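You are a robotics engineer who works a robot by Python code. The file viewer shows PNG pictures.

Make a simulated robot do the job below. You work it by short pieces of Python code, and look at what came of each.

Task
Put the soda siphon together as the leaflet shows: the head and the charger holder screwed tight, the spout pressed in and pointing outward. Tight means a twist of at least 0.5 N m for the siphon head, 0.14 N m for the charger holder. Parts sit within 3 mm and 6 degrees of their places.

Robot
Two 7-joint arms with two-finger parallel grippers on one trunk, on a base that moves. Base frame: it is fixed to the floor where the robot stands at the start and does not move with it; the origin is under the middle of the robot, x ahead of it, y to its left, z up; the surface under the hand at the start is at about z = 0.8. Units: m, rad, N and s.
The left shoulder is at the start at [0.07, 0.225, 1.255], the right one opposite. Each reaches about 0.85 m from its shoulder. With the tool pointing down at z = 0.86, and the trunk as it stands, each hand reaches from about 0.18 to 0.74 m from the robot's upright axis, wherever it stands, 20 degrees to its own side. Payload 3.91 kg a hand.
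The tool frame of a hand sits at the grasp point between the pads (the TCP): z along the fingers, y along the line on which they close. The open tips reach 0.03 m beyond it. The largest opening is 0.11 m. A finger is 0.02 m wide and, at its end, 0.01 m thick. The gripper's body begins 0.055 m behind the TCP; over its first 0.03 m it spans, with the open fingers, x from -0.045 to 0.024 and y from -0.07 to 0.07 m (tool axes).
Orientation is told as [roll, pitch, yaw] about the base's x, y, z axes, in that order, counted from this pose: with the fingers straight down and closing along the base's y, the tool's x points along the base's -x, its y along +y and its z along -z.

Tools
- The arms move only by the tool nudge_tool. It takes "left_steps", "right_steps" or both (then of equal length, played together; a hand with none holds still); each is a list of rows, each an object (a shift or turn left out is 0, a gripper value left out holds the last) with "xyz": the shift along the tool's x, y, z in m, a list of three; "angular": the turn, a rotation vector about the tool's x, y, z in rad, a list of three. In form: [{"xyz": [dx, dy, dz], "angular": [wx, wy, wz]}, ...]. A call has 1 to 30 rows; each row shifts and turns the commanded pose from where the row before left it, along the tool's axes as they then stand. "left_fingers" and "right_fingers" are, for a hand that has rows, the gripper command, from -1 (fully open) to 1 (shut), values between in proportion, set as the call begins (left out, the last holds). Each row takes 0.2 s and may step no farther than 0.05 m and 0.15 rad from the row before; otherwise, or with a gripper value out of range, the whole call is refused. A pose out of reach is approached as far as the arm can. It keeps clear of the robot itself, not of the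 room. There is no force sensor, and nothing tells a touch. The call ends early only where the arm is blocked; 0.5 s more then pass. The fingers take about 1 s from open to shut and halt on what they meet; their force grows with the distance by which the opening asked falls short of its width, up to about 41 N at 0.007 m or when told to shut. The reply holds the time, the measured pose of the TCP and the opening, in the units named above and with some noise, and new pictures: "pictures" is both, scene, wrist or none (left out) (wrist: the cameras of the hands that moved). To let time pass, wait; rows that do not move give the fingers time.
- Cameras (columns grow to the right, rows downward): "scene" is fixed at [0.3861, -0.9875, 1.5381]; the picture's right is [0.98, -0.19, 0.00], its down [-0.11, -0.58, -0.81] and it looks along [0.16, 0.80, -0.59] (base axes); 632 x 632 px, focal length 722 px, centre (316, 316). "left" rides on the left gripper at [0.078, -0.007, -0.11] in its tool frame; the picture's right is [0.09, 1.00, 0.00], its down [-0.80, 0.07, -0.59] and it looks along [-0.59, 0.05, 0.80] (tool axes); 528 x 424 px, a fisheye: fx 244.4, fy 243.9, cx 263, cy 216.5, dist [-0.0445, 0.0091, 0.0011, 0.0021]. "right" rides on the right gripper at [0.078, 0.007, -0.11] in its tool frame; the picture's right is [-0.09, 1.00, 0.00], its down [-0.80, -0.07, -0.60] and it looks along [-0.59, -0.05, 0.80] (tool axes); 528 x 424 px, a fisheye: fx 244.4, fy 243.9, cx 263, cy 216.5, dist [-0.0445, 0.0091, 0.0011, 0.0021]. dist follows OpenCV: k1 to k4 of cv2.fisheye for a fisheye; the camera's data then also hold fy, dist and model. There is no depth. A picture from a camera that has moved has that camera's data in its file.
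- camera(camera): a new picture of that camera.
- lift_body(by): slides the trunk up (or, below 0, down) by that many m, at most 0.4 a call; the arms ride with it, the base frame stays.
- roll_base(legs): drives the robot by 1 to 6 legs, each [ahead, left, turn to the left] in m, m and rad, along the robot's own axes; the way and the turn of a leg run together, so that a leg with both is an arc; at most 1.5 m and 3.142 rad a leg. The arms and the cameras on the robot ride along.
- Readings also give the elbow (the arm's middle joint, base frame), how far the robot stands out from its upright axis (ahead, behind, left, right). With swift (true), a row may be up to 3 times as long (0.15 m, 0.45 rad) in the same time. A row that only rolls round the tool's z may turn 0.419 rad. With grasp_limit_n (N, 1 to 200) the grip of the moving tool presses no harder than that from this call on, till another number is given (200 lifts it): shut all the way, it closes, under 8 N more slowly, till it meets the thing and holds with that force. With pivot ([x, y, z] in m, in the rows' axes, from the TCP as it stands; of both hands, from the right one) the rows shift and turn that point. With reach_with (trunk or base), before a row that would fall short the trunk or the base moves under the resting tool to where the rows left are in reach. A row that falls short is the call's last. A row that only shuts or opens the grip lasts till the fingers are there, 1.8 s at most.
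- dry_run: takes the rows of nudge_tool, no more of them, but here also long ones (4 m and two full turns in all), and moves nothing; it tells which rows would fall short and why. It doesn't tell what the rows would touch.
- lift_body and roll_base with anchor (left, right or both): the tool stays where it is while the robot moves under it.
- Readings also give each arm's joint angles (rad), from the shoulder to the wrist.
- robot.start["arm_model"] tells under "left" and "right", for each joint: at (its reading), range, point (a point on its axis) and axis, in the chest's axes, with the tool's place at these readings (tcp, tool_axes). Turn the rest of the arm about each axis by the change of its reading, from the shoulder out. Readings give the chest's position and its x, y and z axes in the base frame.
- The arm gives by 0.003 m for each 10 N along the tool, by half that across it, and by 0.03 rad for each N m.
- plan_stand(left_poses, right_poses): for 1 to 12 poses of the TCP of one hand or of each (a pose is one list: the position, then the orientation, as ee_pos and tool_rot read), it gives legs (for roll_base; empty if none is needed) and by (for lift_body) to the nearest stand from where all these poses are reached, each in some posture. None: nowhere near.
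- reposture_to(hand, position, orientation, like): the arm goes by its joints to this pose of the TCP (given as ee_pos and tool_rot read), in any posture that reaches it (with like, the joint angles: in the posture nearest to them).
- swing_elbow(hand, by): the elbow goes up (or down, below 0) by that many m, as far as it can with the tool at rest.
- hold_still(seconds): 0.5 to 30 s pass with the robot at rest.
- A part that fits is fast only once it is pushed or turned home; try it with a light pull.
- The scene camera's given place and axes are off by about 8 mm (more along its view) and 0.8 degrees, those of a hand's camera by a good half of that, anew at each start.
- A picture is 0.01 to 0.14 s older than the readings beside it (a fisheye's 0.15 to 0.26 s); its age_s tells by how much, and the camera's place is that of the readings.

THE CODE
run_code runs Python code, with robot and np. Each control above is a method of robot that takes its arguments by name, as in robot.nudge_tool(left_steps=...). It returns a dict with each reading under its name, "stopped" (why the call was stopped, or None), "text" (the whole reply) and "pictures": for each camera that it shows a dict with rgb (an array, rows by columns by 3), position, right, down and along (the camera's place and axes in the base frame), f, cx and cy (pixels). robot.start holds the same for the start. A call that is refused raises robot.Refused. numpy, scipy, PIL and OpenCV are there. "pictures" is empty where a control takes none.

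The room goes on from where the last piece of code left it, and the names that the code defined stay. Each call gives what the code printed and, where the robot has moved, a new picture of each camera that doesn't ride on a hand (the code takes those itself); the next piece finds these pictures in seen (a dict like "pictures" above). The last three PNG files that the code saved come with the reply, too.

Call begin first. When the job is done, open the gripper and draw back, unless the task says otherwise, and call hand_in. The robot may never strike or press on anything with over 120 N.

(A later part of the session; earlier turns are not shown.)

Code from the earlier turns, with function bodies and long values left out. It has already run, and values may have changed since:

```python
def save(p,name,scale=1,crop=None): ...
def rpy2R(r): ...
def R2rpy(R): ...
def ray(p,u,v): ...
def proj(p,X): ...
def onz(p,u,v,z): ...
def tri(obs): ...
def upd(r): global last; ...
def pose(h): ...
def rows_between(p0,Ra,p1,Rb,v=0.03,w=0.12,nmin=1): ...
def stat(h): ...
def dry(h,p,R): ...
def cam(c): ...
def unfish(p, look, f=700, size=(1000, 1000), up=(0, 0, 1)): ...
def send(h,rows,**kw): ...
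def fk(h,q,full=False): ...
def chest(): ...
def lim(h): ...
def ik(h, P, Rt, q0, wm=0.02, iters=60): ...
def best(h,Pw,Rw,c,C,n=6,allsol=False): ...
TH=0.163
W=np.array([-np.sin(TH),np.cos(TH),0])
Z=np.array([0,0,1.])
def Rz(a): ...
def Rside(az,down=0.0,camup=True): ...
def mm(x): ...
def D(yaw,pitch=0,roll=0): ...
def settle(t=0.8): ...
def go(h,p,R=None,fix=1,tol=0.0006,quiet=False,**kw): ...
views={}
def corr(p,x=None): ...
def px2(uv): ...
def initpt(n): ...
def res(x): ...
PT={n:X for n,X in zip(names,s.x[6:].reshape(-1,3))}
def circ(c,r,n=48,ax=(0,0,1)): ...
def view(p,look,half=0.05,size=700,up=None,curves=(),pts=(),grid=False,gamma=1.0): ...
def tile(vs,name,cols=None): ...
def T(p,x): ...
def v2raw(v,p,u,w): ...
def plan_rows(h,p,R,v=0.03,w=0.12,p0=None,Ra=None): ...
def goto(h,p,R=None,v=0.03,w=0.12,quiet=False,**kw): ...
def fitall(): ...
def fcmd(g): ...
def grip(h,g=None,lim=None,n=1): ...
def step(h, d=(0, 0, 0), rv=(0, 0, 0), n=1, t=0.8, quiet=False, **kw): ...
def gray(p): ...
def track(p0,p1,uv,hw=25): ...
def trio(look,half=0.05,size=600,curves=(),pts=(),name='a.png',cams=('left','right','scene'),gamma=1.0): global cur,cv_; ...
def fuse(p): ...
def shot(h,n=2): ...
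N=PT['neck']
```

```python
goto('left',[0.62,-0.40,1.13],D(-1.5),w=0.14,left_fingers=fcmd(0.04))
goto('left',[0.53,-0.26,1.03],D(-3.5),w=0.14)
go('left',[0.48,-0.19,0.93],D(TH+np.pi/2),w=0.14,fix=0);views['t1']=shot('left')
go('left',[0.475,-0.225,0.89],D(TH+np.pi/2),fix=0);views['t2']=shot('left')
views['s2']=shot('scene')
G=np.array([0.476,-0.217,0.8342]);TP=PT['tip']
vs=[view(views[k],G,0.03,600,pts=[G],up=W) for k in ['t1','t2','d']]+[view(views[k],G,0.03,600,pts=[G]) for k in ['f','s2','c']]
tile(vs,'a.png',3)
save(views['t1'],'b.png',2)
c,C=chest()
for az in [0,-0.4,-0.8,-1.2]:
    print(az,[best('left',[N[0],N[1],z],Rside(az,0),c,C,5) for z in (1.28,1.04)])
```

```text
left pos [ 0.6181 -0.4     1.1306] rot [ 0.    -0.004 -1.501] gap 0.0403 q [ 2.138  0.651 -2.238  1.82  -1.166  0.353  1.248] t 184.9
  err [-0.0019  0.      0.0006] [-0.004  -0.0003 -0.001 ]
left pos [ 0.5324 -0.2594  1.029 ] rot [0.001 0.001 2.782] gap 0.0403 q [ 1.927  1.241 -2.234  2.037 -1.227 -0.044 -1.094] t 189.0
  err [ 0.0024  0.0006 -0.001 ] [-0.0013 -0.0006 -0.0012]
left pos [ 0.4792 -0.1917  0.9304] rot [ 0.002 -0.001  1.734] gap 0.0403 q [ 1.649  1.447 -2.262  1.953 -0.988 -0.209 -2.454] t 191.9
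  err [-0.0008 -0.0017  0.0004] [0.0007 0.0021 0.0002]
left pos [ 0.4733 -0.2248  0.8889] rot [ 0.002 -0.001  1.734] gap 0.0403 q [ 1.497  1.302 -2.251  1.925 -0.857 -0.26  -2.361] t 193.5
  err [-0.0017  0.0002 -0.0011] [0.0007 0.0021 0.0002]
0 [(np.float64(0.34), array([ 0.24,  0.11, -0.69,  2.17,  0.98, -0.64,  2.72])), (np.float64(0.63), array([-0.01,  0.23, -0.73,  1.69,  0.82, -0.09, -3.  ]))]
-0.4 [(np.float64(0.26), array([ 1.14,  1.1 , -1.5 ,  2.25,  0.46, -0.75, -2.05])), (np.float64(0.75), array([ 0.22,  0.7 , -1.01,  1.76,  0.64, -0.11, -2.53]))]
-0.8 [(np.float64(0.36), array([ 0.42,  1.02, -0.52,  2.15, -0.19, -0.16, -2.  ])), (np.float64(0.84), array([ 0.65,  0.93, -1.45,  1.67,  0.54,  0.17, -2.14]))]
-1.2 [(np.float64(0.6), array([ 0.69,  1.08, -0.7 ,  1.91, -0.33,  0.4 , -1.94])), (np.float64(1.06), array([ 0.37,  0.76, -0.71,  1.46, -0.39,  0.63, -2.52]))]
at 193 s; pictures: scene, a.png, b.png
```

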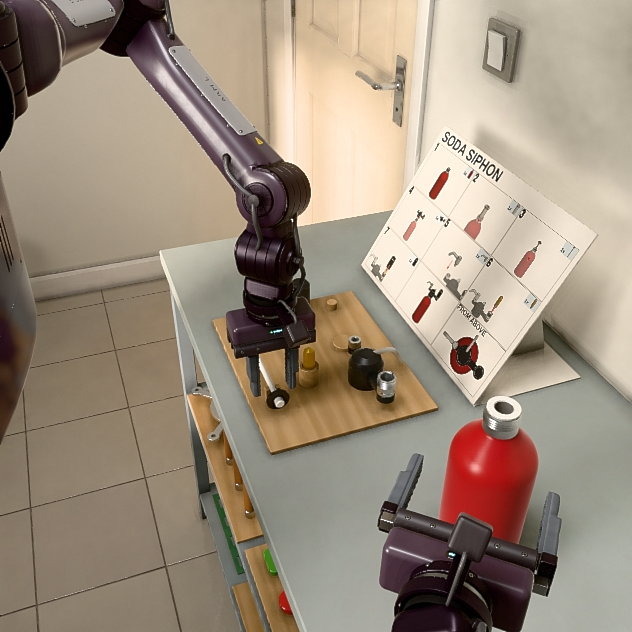

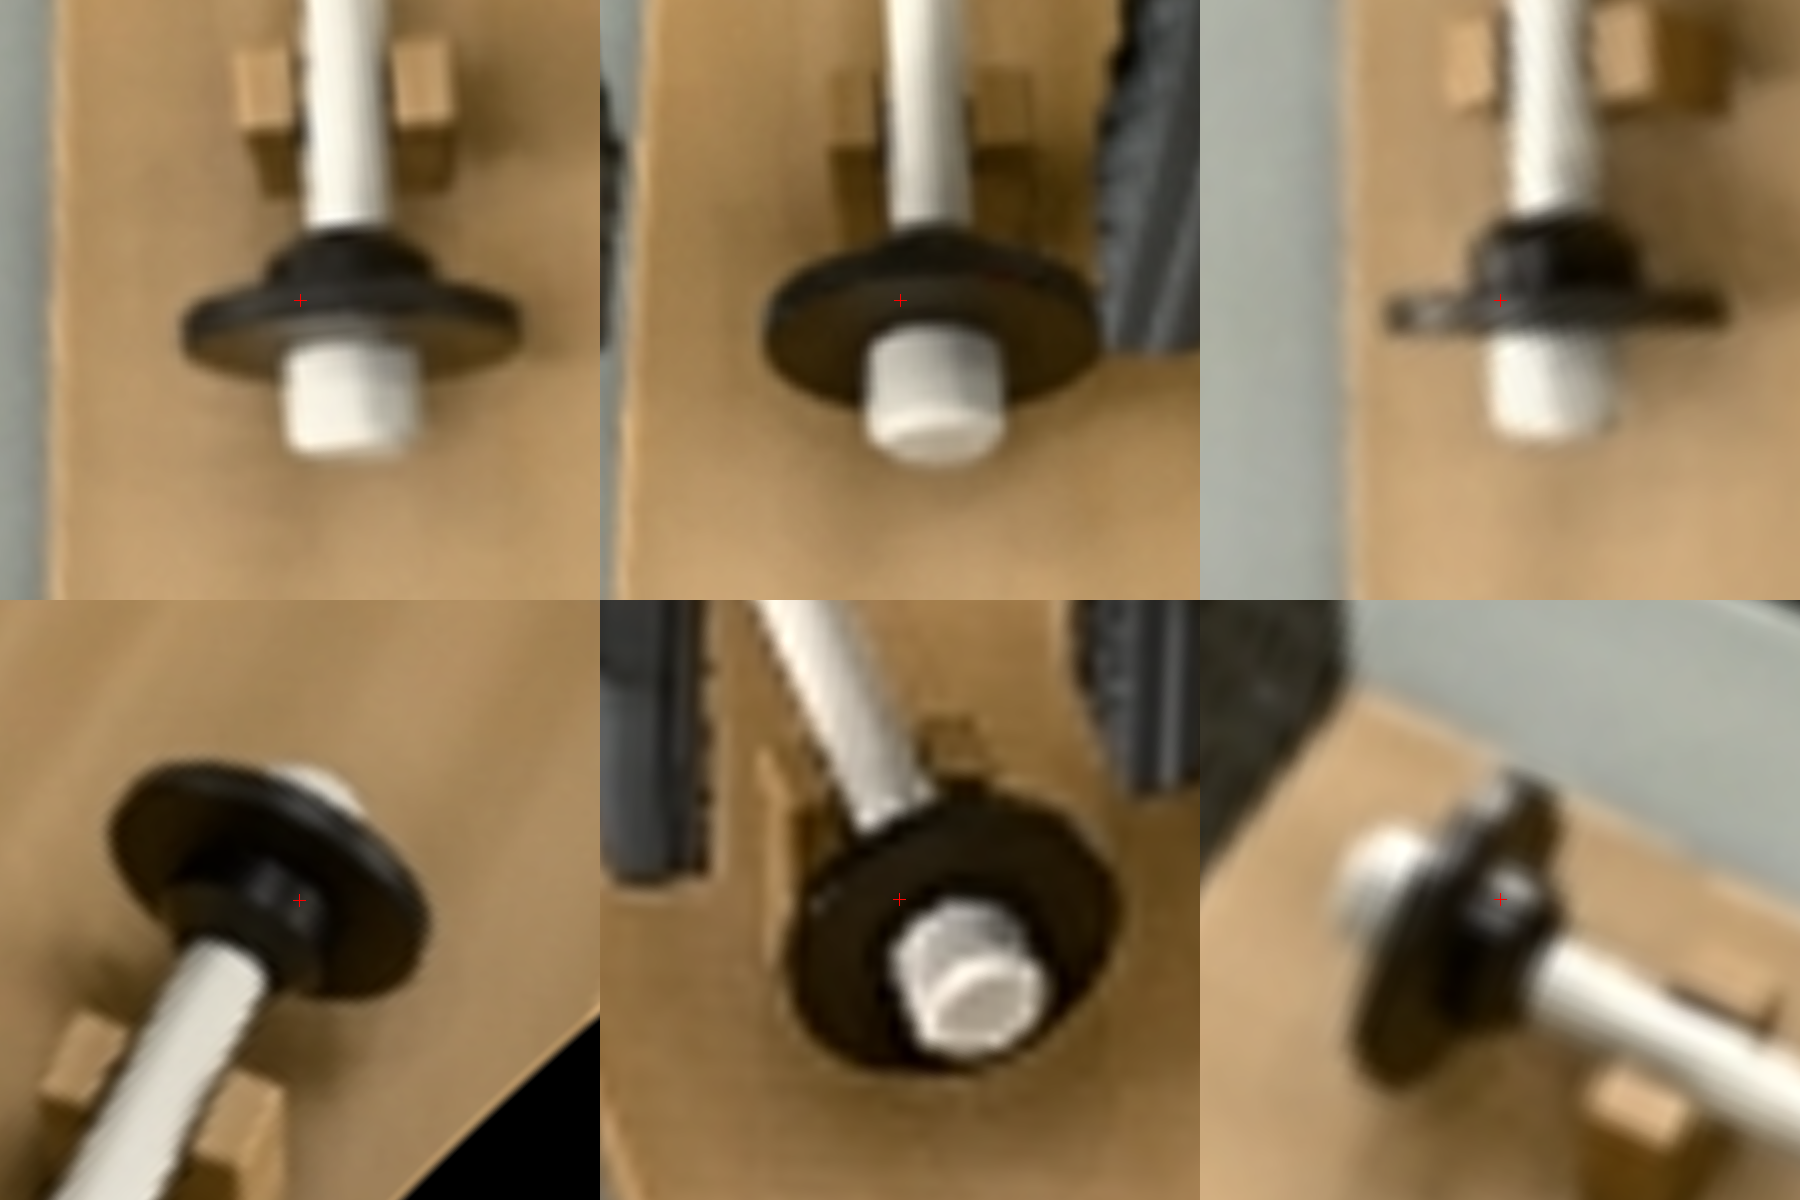

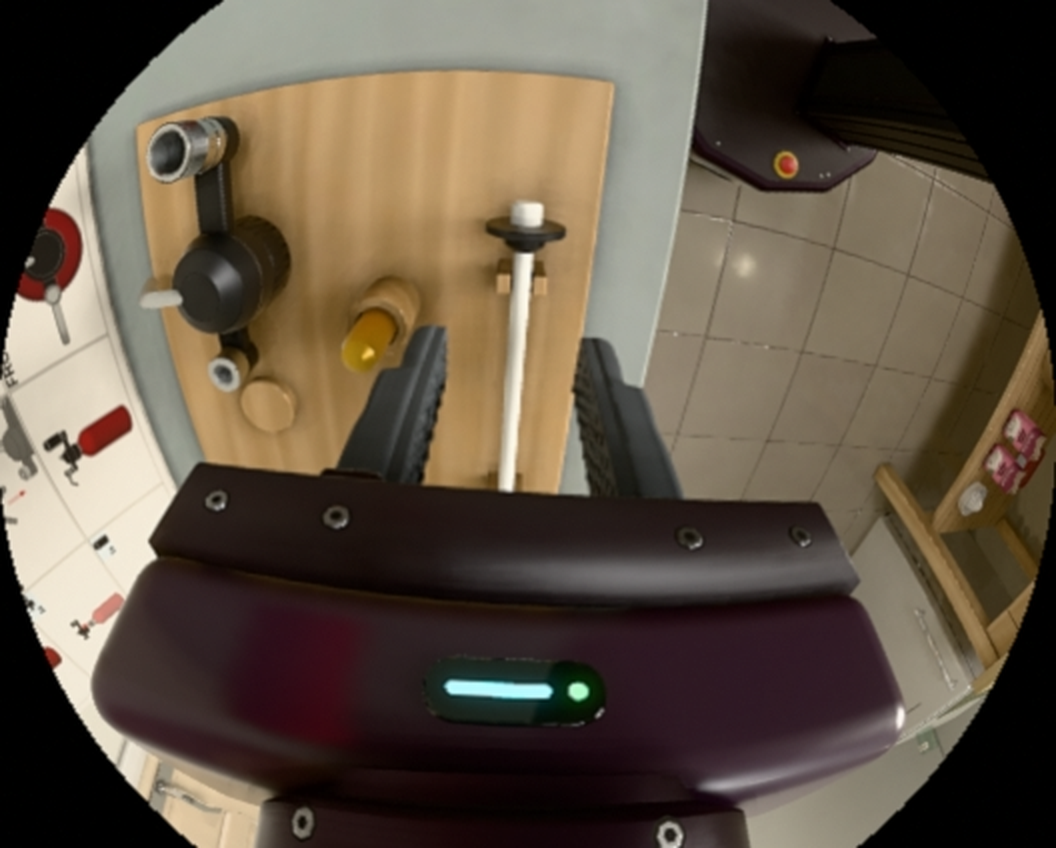

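```python
G,e=tri([(vs[0],351,329),(vs[1],333,331),(vs[2],357,312),(vs[3],268,281),(vs[4],354,333),(vs[5],255,331)]);print(G,e)
print(tri([(vs[0],351,329),(vs[1],333,331),(vs[2],357,312),(vs[3],268,281),(vs[5],255,331)]))
ax=(TP-G);print(np.linalg.norm(ax),np.arctan2(ax[1],ax[0]),TH+np.pi/2)
ax[2]=0;ax/=np.linalg.norm(ax);yawT=np.arctan2(ax[1],ax[0])
Pg=G-ax*(0.0015+0.001+0.010);Pg[2]=G[2]+0.018
print(Pg)
go('left',Pg-ax*0.003+[0,0,0.03],D(yawT),v=0.01)
go('left',Pg-ax*0.003,D(yawT),v=0.008,fix=0)
p=shot('left');print(p['tcp'],(p['tcp']-G)@ax,(p['tcp']-G)@np.cross(ax,Z))
tile([view(p,G,0.04,600,curves=[circ(G,0.017,ax=ax)]),view(shot('scene'),G,0.04,600,curves=[circ(G,0.017,ax=ax)])],'a.png')
```

```text
[ 0.4808 -0.2185  0.8312] [0.0005, 0.0012, 0.0011, 0.0003, 0.0007, 0.0006]
(array([ 0.4807, -0.2184,  0.8316]), [0.0006, 0.0011, 0.0011, 0.0002, 0.0005])
0.21716995361553104 1.7517831493693536 1.7337963267948966
[ 0.483  -0.2308  0.8492]
left pos [ 0.4841 -0.2325  0.8783] rot [-0.004  0.001  1.749] gap 0.0403 q [ 1.4    1.239 -2.182  1.868 -0.826 -0.262 -2.334] t 196.1
  err [ 0.0005  0.0012 -0.0009] [-0.0003 -0.0041 -0.0028]
left pos [ 0.4836 -0.2352  0.8518] rot [0.003 0.    1.757] gap 0.0403 q [ 1.302  1.18  -2.15   1.791 -0.77  -0.26  -2.34 ] t 198.1
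  err [ 0.     -0.0015  0.0026] [-0.0005  0.0029  0.0052]
[ 0.4839 -0.2354  0.851 ] -0.017241625567421297 1.6184084933905618e-05
at 198 s; pictures: scene, a.png
```

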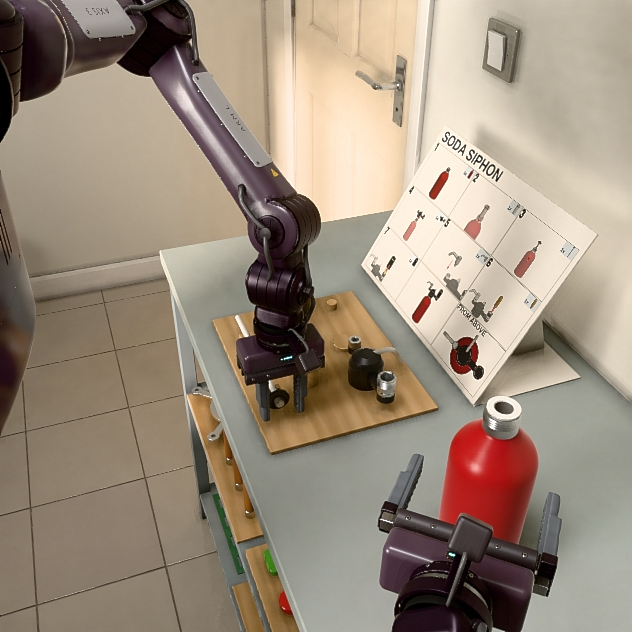

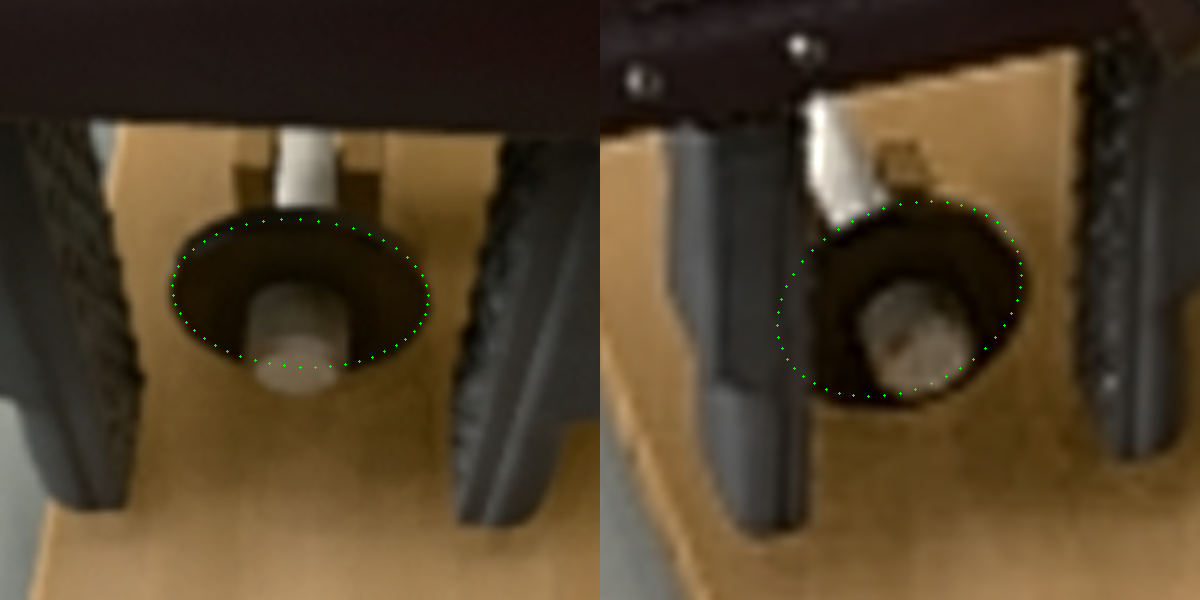

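```python
step('left',ax*0.004+[0,0,-0.0015],n=2,left_fingers=fcmd(0.022));settle()
p=shot('left');print(p['tcp'],(p['tcp']-G)@ax,(p['tcp']-G)@np.cross(ax,Z))
v1=[view(p,G,0.04,600,curves=[circ(G,0.017,ax=ax)],gamma=0.6),view(shot('scene'),G,0.04,600,curves=[circ(G,0.017,ax=ax)],gamma=0.6)]
grip('left',None,lim=35)
p=shot('left');print(p['tcp'],(p['tcp']-G)@ax,(p['tcp']-G)@np.cross(ax,Z));pgr=p
tile(v1+[view(p,G,0.04,600,curves=[circ(G,0.017,ax=ax)],gamma=0.6),view(shot('scene'),G,0.04,600,curves=[circ(G,0.017,ax=ax)],gamma=0.6)],'a.png',2)
```

```text
step [-0.72    3.9347 -1.5   ] -> [ 0.6  2.4 -2.6] rot [-0.003  0.007 -0.001] pos [ 0.4842 -0.2328  0.8492] gap 0.022
[ 0.4845 -0.2324  0.8491] -0.014369565051890505 0.001096955342412795
gap 0.0116
[ 0.4841 -0.2314  0.8488] -0.013366175917077469 0.0009563808194825485
at 203 s; pictures: scene, a.png
```

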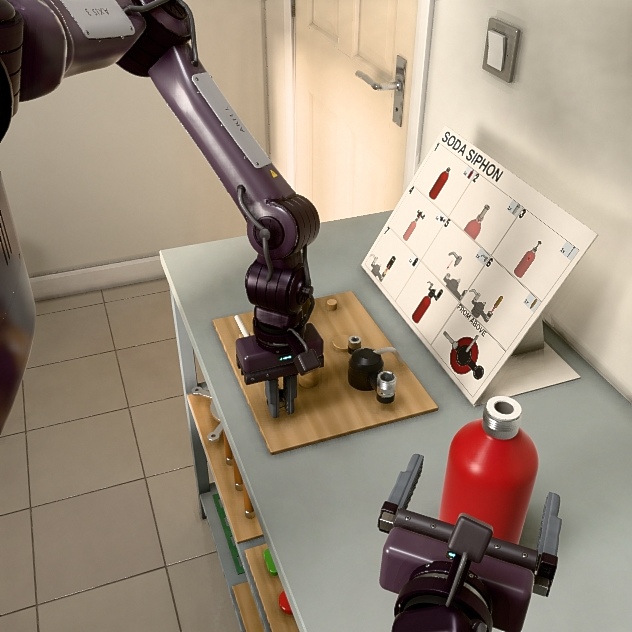

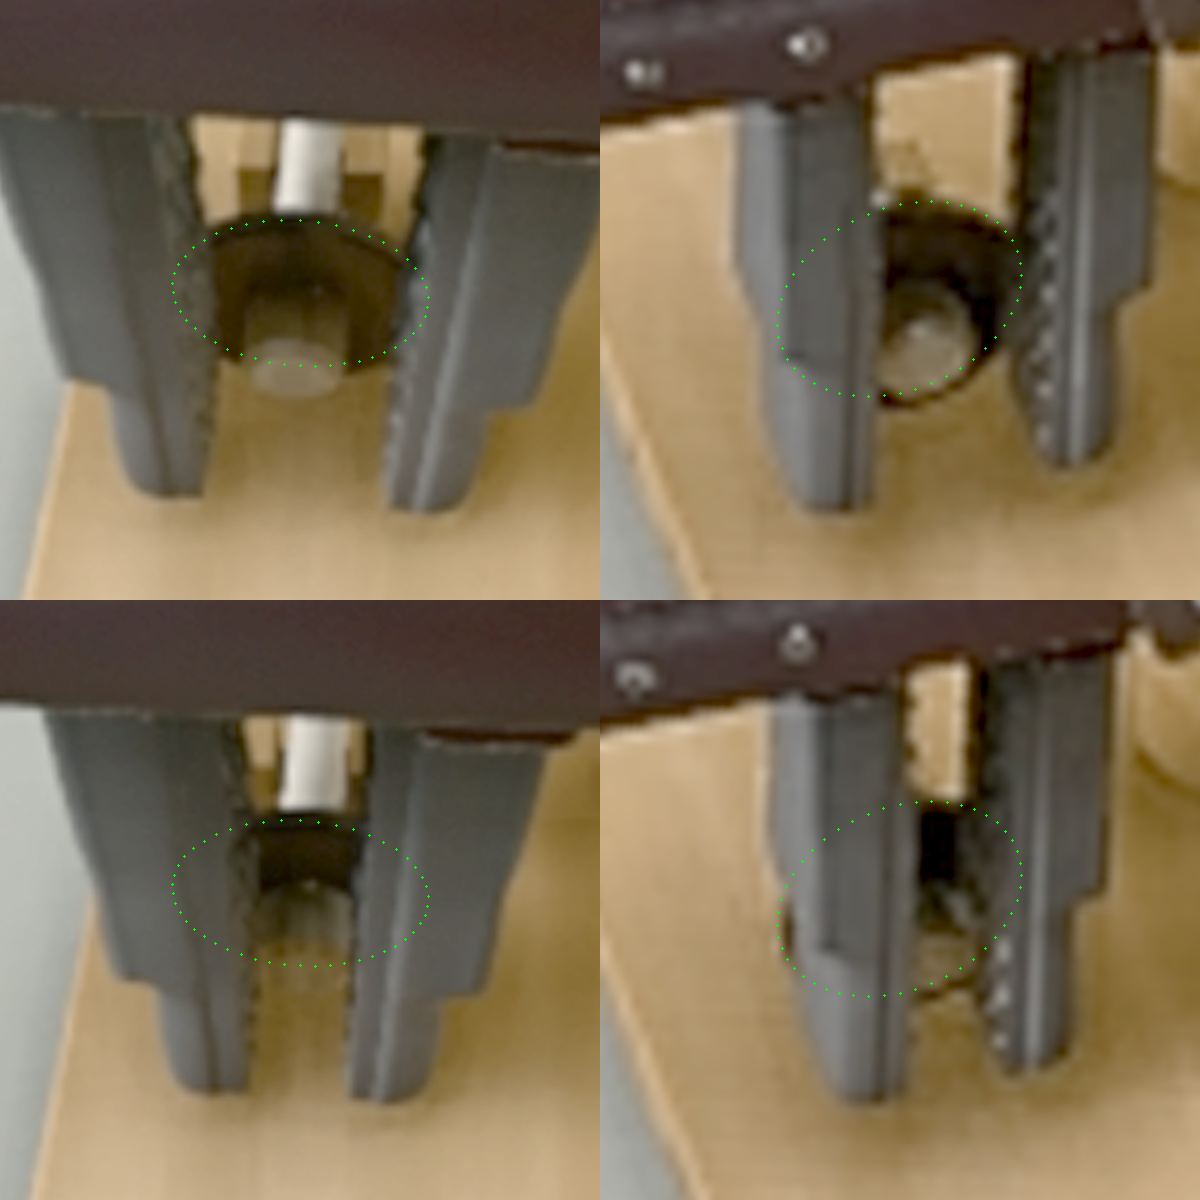

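```python
step('left',[0,0,0.02],n=6)
def tubec(p): return [T(p,[[-0.0134,0,0.0175],[-0.0134-0.217,0,0.0175]])]
p=shot('left');s=shot('scene');r_=shot('right')
mid=T(p,[-0.12,0,0.0175])[0]
tile([view(s,mid,0.14,700,curves=tubec(p)),view(r_,mid,0.14,700,curves=tubec(p))],'a.png')
```

```text
step [ 0.  0. 20.] -> [-0.8  0.4 19. ] rot [-0.002 -0.     0.   ] pos [ 0.4832 -0.2313  0.8672] gap 0.0116
at 205 s; pictures: scene, a.png
```

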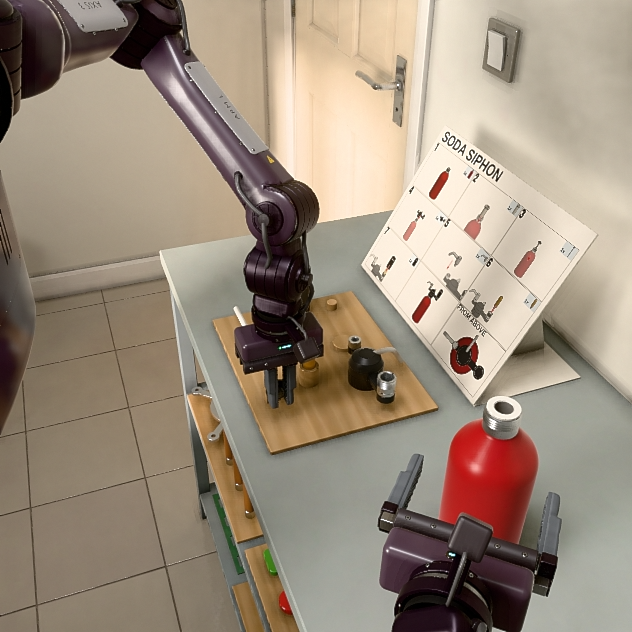

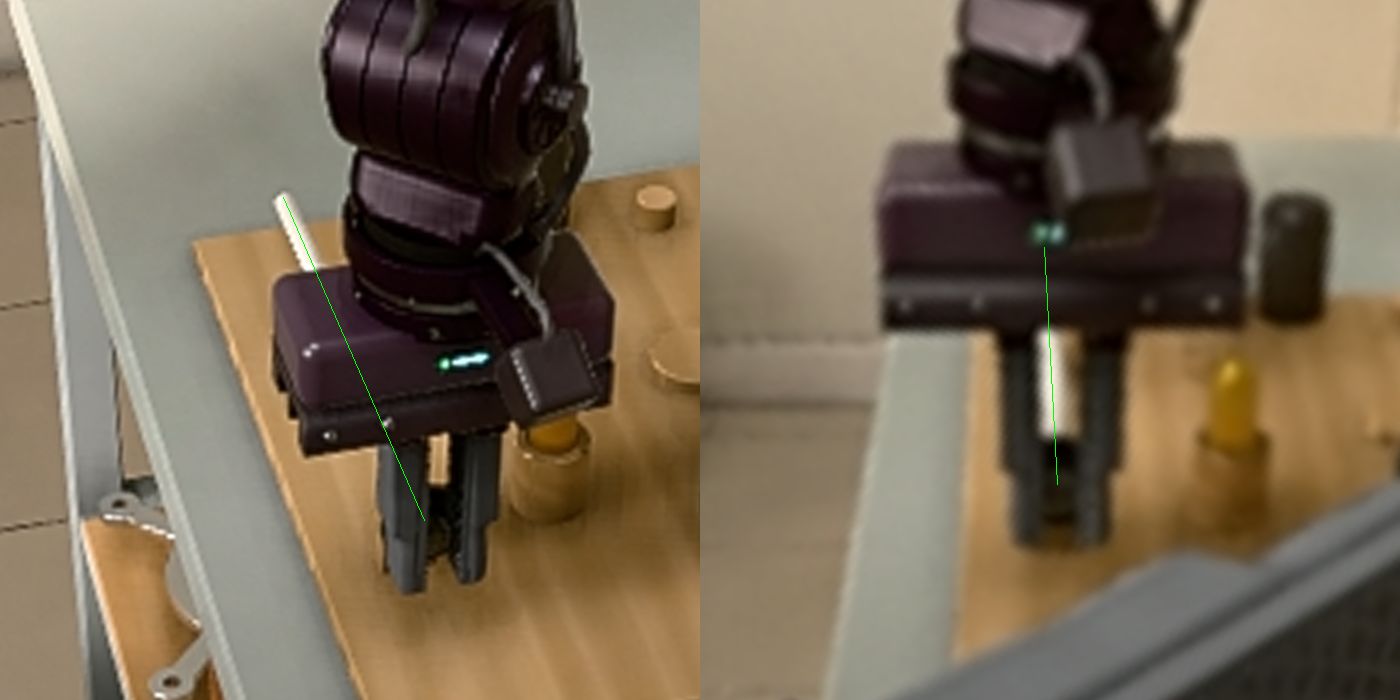

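```python
def dryway(h,wps):
    p0,Ra=pose(h);rows=[]
    for p,R in wps:
        rows+=plan_rows(h,np.array(p,float),R,0.1,0.3,p0,Ra);p0,Ra=np.array(p,float),R
    print(len(rows),robot.dry_run(**{h+'_steps':rows})['text'])
azT=-1.15;Rv=Rside(azT,0);dv=Rv[:,2]
wps=[([0.50,-0.24,1.02],D(yawT)),([0.58,-0.33,1.17],Rside(-1.35,0.8)),([0.64,-0.41,1.29],Rv),(np.r_[(N-dv*0.0175)[:2],1.29],Rv),(np.r_[(N-dv*0.0175)[:2],1.04],Rv)]
dryway('left',wps)
dryway('right',[([0.55,-0.60,1.05],Rside(0.7,0.1)),([0.555,-0.53,1.04],Rside(0.35,0.1))])
```

```text
12 every row is in reach
4 every row is in reach
at 205 s; pictures: scene
```

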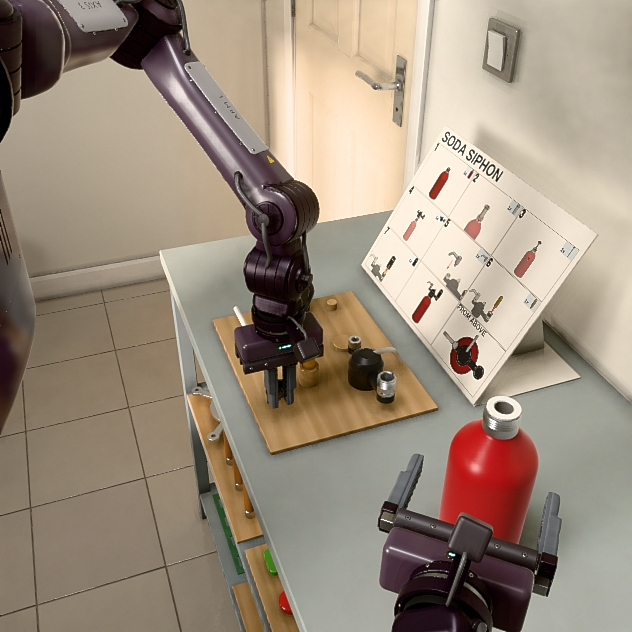

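```python
goto('right',[0.55,-0.60,1.05],Rside(0.7,0.1),quiet=True)
go('right',[0.545,-0.545,1.04],Rside(0.35,0.1),fix=0)
for p_,R_ in wps[:3]: goto('left',p_,R_,v=0.025,w=0.09)
go('left',*wps[3],v=0.015)
p=shot('left')
trio(N+[0,0,0.11],0.15,700,curves=tubec(p)+[circ(N+[0,0,0.003],0.0095)],cams=('right','scene'))
```

```text
right pos [ 0.5413 -0.5469  1.0416] rot [-0.047  1.467 -2.833] gap 0.1099 q [-0.038  0.417 -1.134  1.943  0.709 -0.171 -3.016] t 208.5
  err [-0.0037 -0.0019  0.0016] [0.0033 0.0051 0.0053]
left pos [ 0.502  -0.2416  1.0206] rot [ 0.002 -0.002  1.756] gap 0.0116 q [ 1.609  1.4   -1.902  2.091 -1.314 -0.14  -2.197] t 210.4
  err [ 0.002  -0.0016  0.0006] [0.0016 0.0023 0.0042]
left pos [ 0.578  -0.3259  1.1724] rot [-0.003  0.775  1.785] gap 0.0116 q [ 1.686  1.55  -1.669  2.021 -0.981  0.531 -2.199] t 213.1
  err [-0.002   0.0041  0.0024] [-0.0036 -0.003  -0.0045]
left pos [ 0.6402 -0.4126  1.2893] rot [ 1.495  1.564 -2.795] gap 0.0116 q [ 1.504  1.518 -1.749  2.073  0.145  0.517 -1.703] t 215.6
  err [ 0.0002 -0.0026 -0.0007] [-0.0023  0.0064  0.0016]
left pos [ 0.6742 -0.4745  1.2918] rot [ 2.388  1.565 -1.906] gap 0.0116 q [ 1.484  1.292 -1.714  1.984  0.159  0.382 -1.688] t 219.2
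  err [-0.0001 -0.0013  0.0018] [-0.0055  0.0019 -0.0024]
at 219 s; pictures: scene, a.png
```

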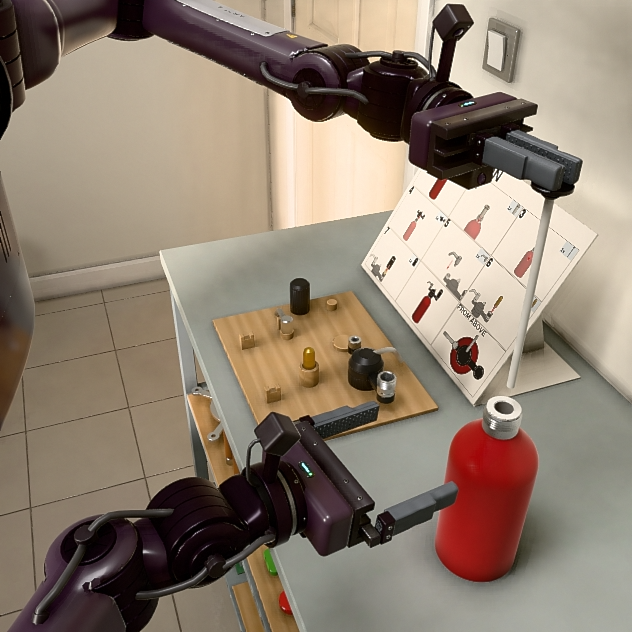

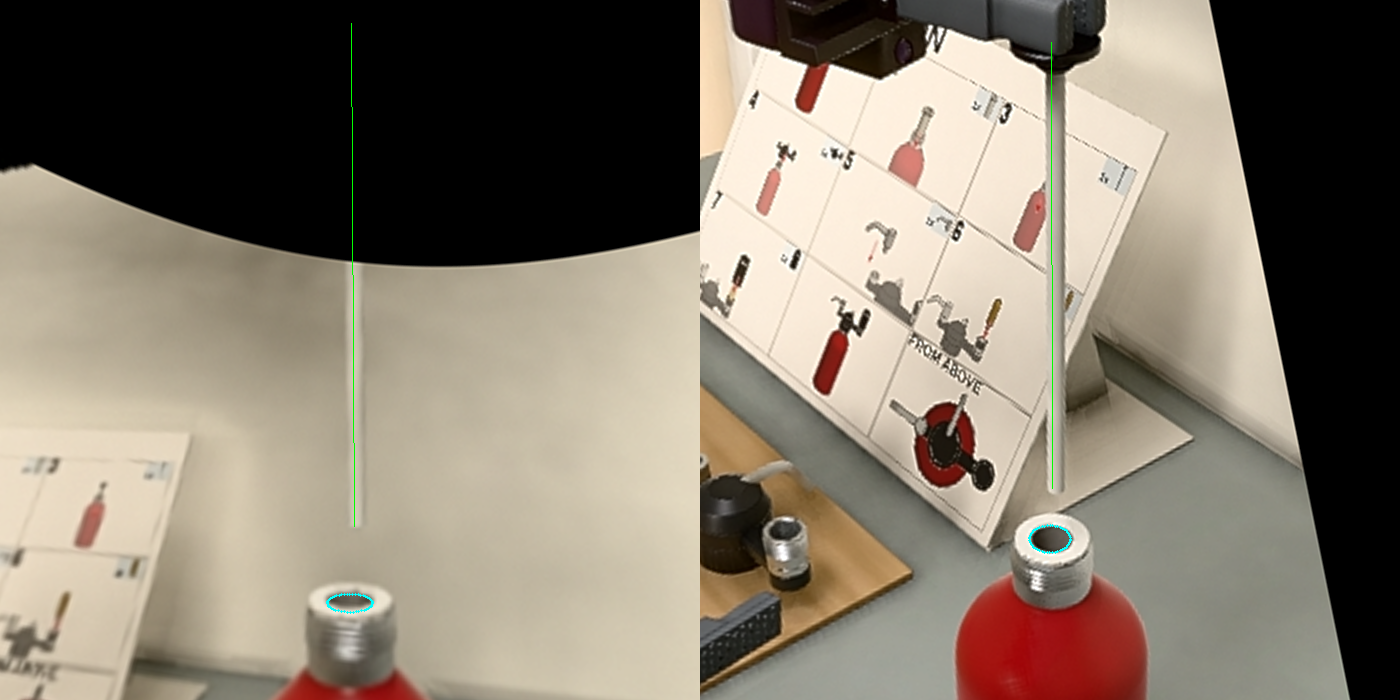

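```python
step('left',[-0.0009,0.0017,-0.026],n=4)
trio(N+[0,0,0.01],0.035,500,cams=('right','scene'),name='a.png')
```

```text
step [ -0.9   1.7 -26. ] -> [  0.    3.5 -27.7] rot [ 0.001 -0.     0.002] pos [ 0.6742 -0.471   1.2641] gap 0.0116
at 221 s; pictures: scene, a.png
```

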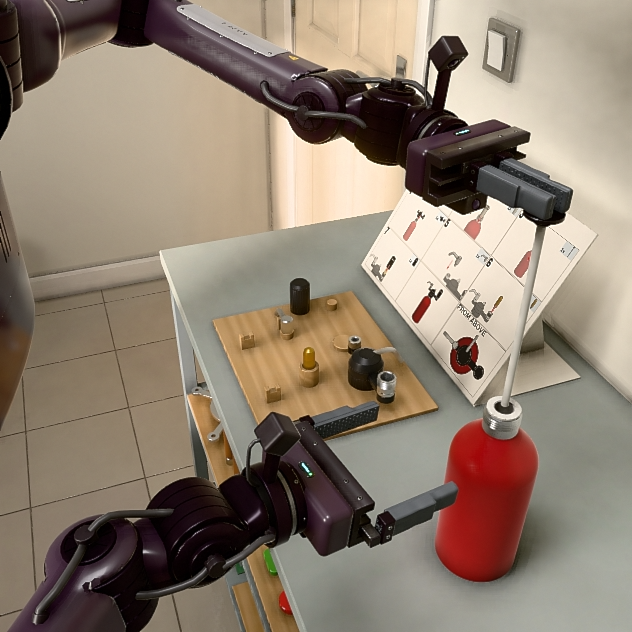

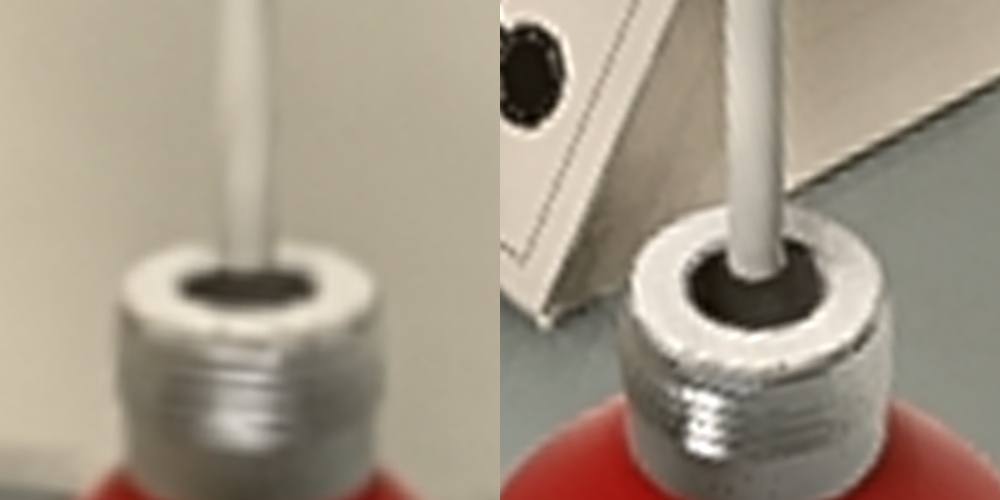

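```python
step('left',[0,-0.0003,-0.04],n=8)
trio(N+[0,0,0.01],0.035,500,cams=('right','scene'),name='a.png');va=list(cv_.values())
step('left',[0,0,-0.07],n=10)
trio(N+[0,0,0.01],0.035,500,cams=('right','scene'),name='a.png');va+=list(cv_.values())
tile(va,'a.png',2);stat('left')
```

```text
step [  0.   -0.3 -40. ] -> [  0.3   0.4 -38.3] rot [-0.002  0.001  0.   ] pos [ 0.6745 -0.4706  1.2258] gap 0.0116
step [  0.   0. -70.] -> [ -2.1   0.1 -70.6] rot [ 0.001 -0.    -0.001] pos [ 0.6724 -0.4705  1.1552] gap 0.0116
left pos [ 0.6724 -0.4705  1.1552] rot [ 2.416  1.565 -1.877] gap 0.0116 q [ 1.241  1.154 -1.855  1.798  0.428  0.459 -1.85 ] t 227.4
at 227 s; pictures: scene, a.png
```

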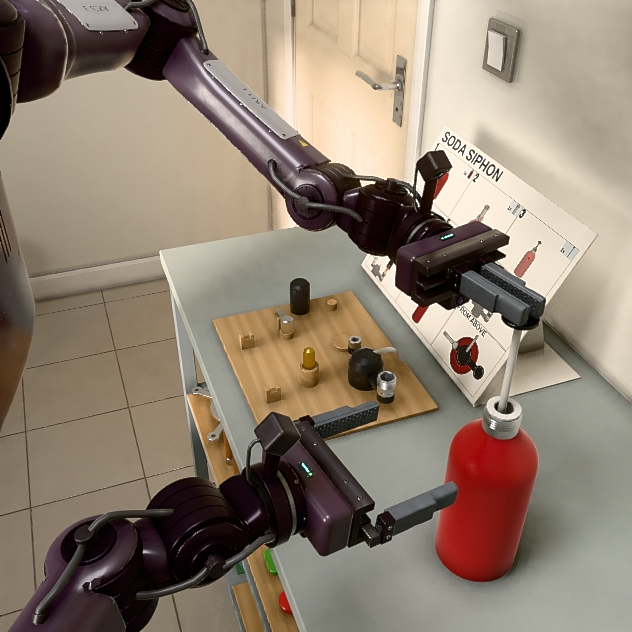

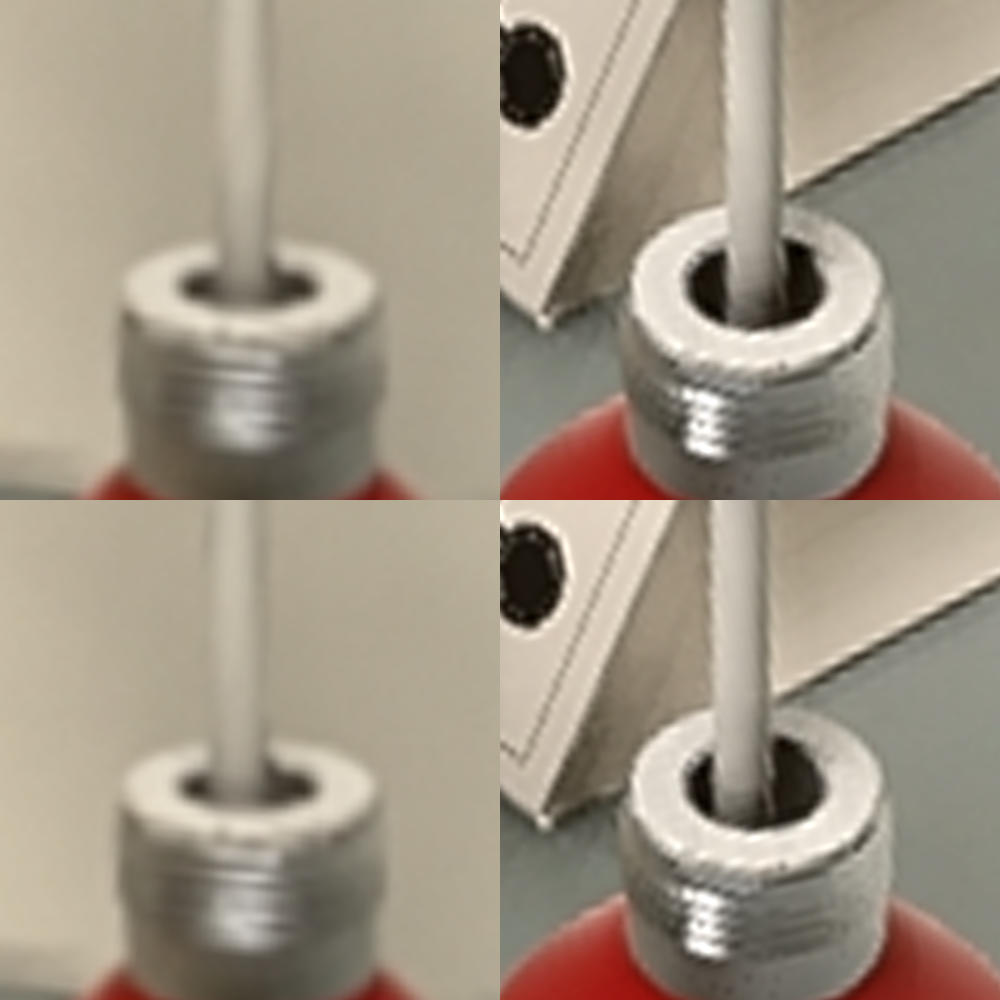

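```python
go('right',[0.535,-0.57,1.02],Rside(0.42,0.1),fix=0)
step('left',[0.002,-0.0007,-0.05],n=8)
step('left',[0,0,-0.046],n=8)
trio(N+[0,0,0.01],0.035,600,name='a.png');stat('left')
```

```text
right pos [ 0.5357 -0.5698  1.0189] rot [ 0.009  1.473 -2.72 ] gap 0.1099 q [-0.042  0.527 -1.119  1.93   0.642 -0.098 -2.911] t 229.0
  err [ 0.0007  0.0002 -0.0011] [ 0.0001 -0.0024 -0.0074]
step [  2.   -0.7 -50. ] -> [  1.7   1.1 -51. ] rot [-0.002  0.001  0.004] pos [ 0.6754 -0.4706  1.1047] gap 0.0116
step [  0.   0. -46.] -> [  0.6   0.  -43.7] rot [ 0.002 -0.001 -0.003] pos [ 0.676  -0.4706  1.061 ] gap 0.0116
left pos [ 0.676  -0.4706  1.061 ] rot [ 2.416  1.564 -1.878] gap 0.0116 q [ 1.028  0.983 -1.85   1.538  0.588  0.55  -1.881] t 234.5
at 234 s; pictures: scene, a.png
```

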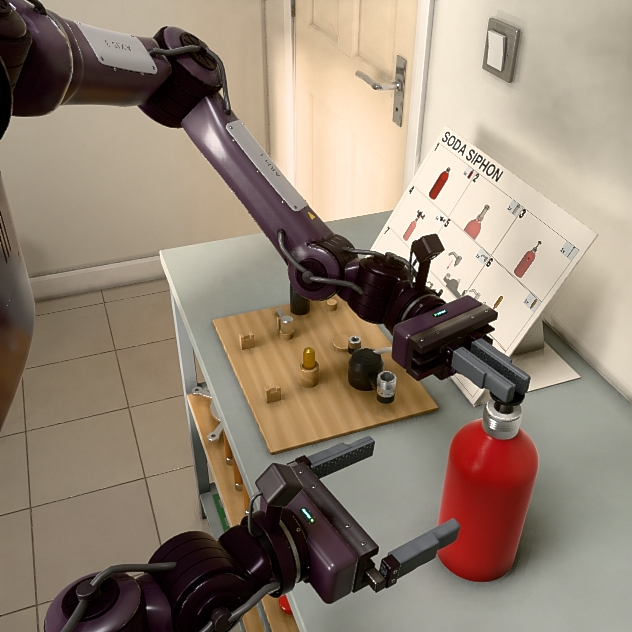

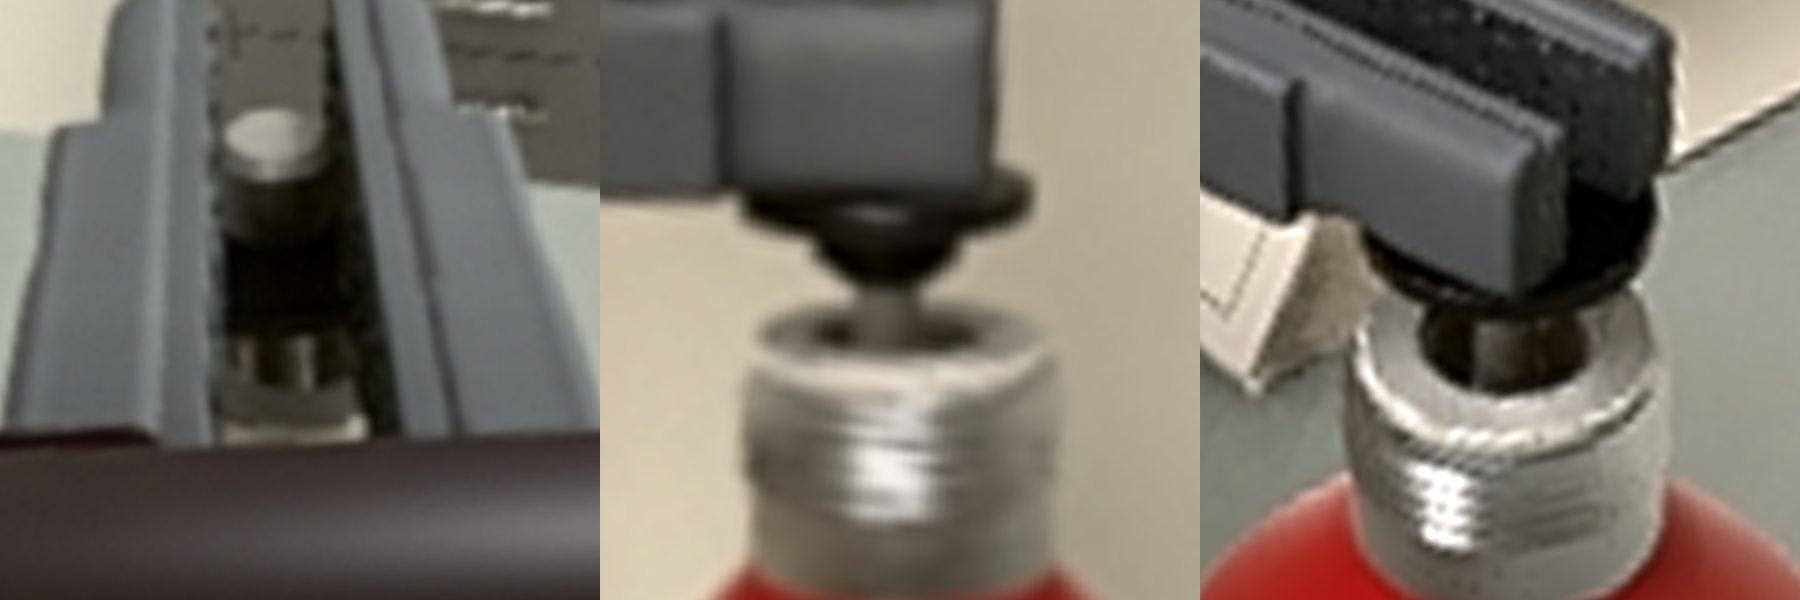

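```python
step('left',[-0.0012,-0.0019,-0.002],n=1)
step('left',[0,0,-0.006],n=4)
trio(N+[0,0,0.01],0.035,600,name='a.png')
```

```text
step [-1.2 -1.9 -2. ] -> [-1.5 -2.5 -2.3] rot [0.    0.    0.002] pos [ 0.6745 -0.4731  1.0587] gap 0.0116
step [ 0.  0. -6.] -> [-1.9  0.2 -6.3] rot [ 0.001 -0.    -0.   ] pos [ 0.6726 -0.4729  1.0524] gap 0.0116
at 238 s; pictures: scene, a.png
```

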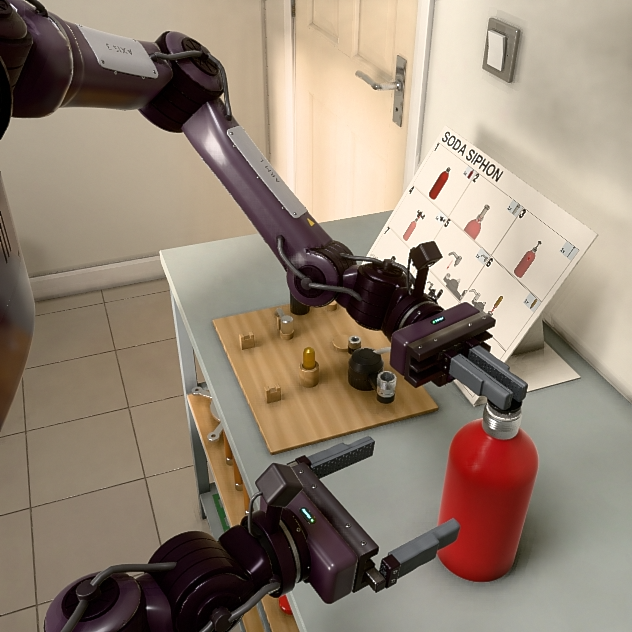

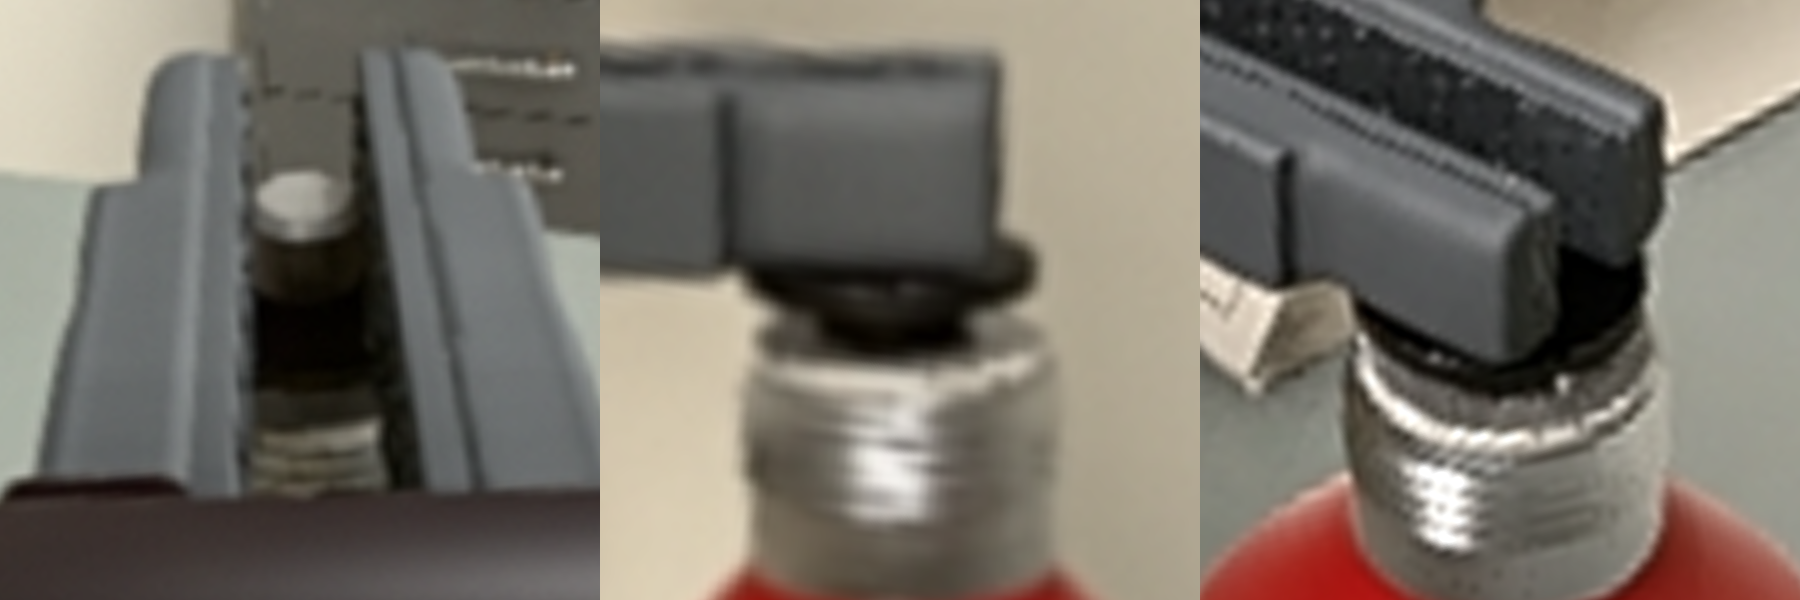

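```python
step('left',[0.0004,-0.0008,-0.0065],n=5)
trio(N+[0,0,0.01],0.035,600,name='a.png')
```

```text
step [ 0.4 -0.8 -6.5] -> [ 2.4 -2.  -5.8] rot [-0.002 -0.003  0.   ] pos [ 0.675  -0.4749  1.0466] gap 0.0116
at 240 s; pictures: scene, a.png
```

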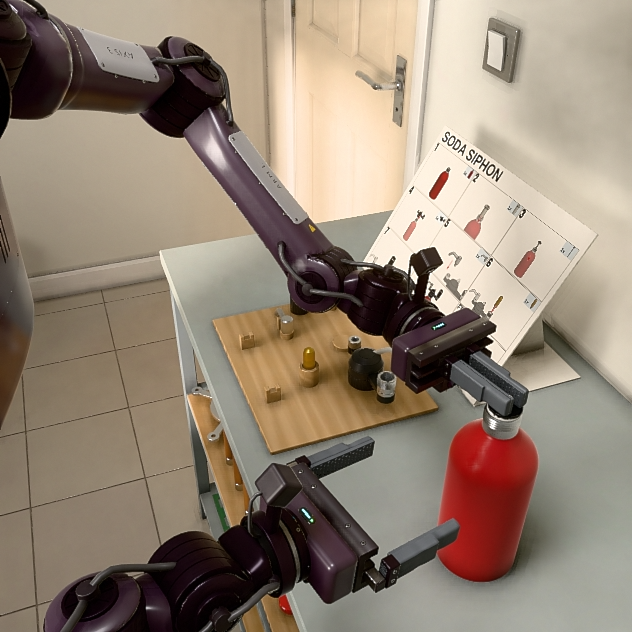

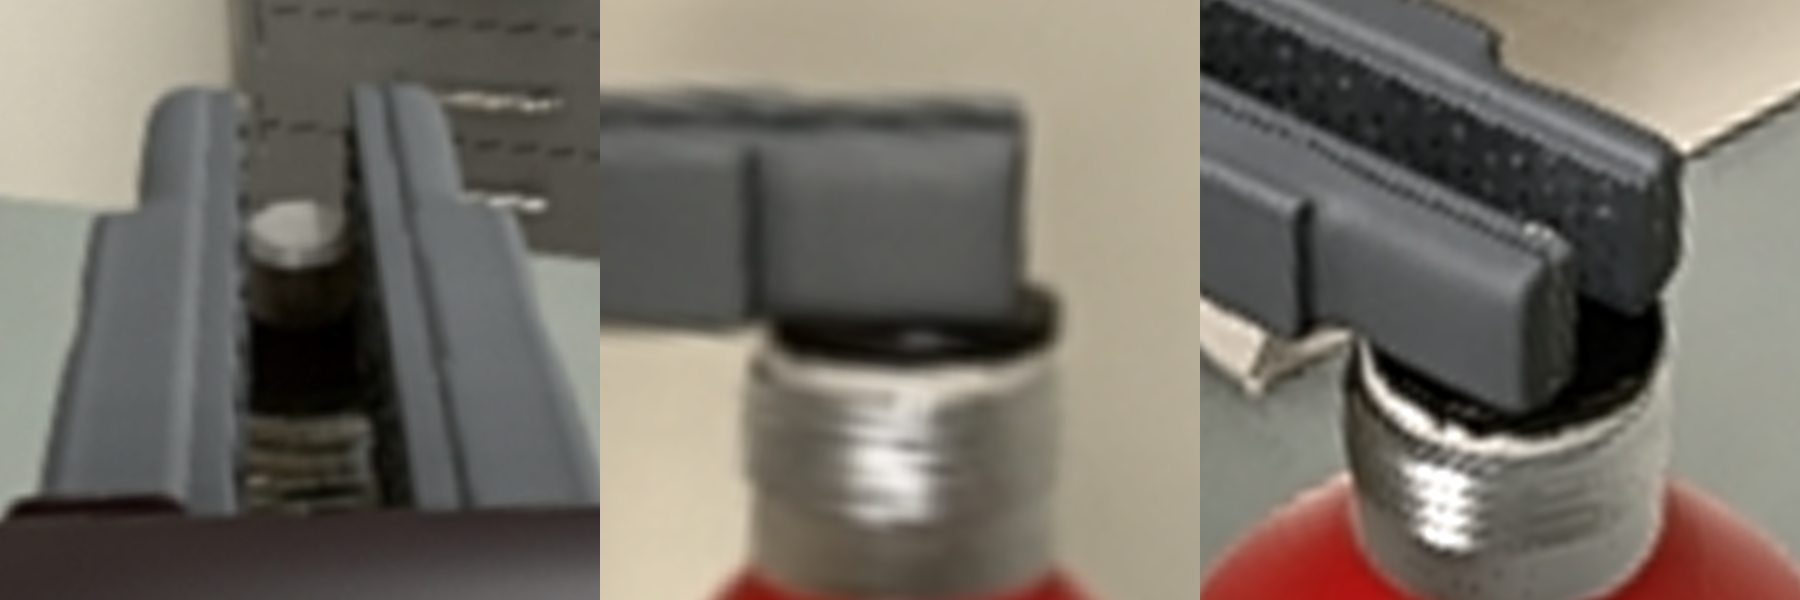

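```python
step('left',[-0.0007,0.0009,-0.0015],n=2)
trio(N+[0,0,0.01],0.035,600,name='a.png')
```

```text
step [-0.7  0.9 -1.5] -> [-0.1  0.2  0. ] rot [-0.001 -0.002  0.001] pos [ 0.6749 -0.4747  1.0466] gap 0.0116
at 241 s; pictures: scene, a.png
```

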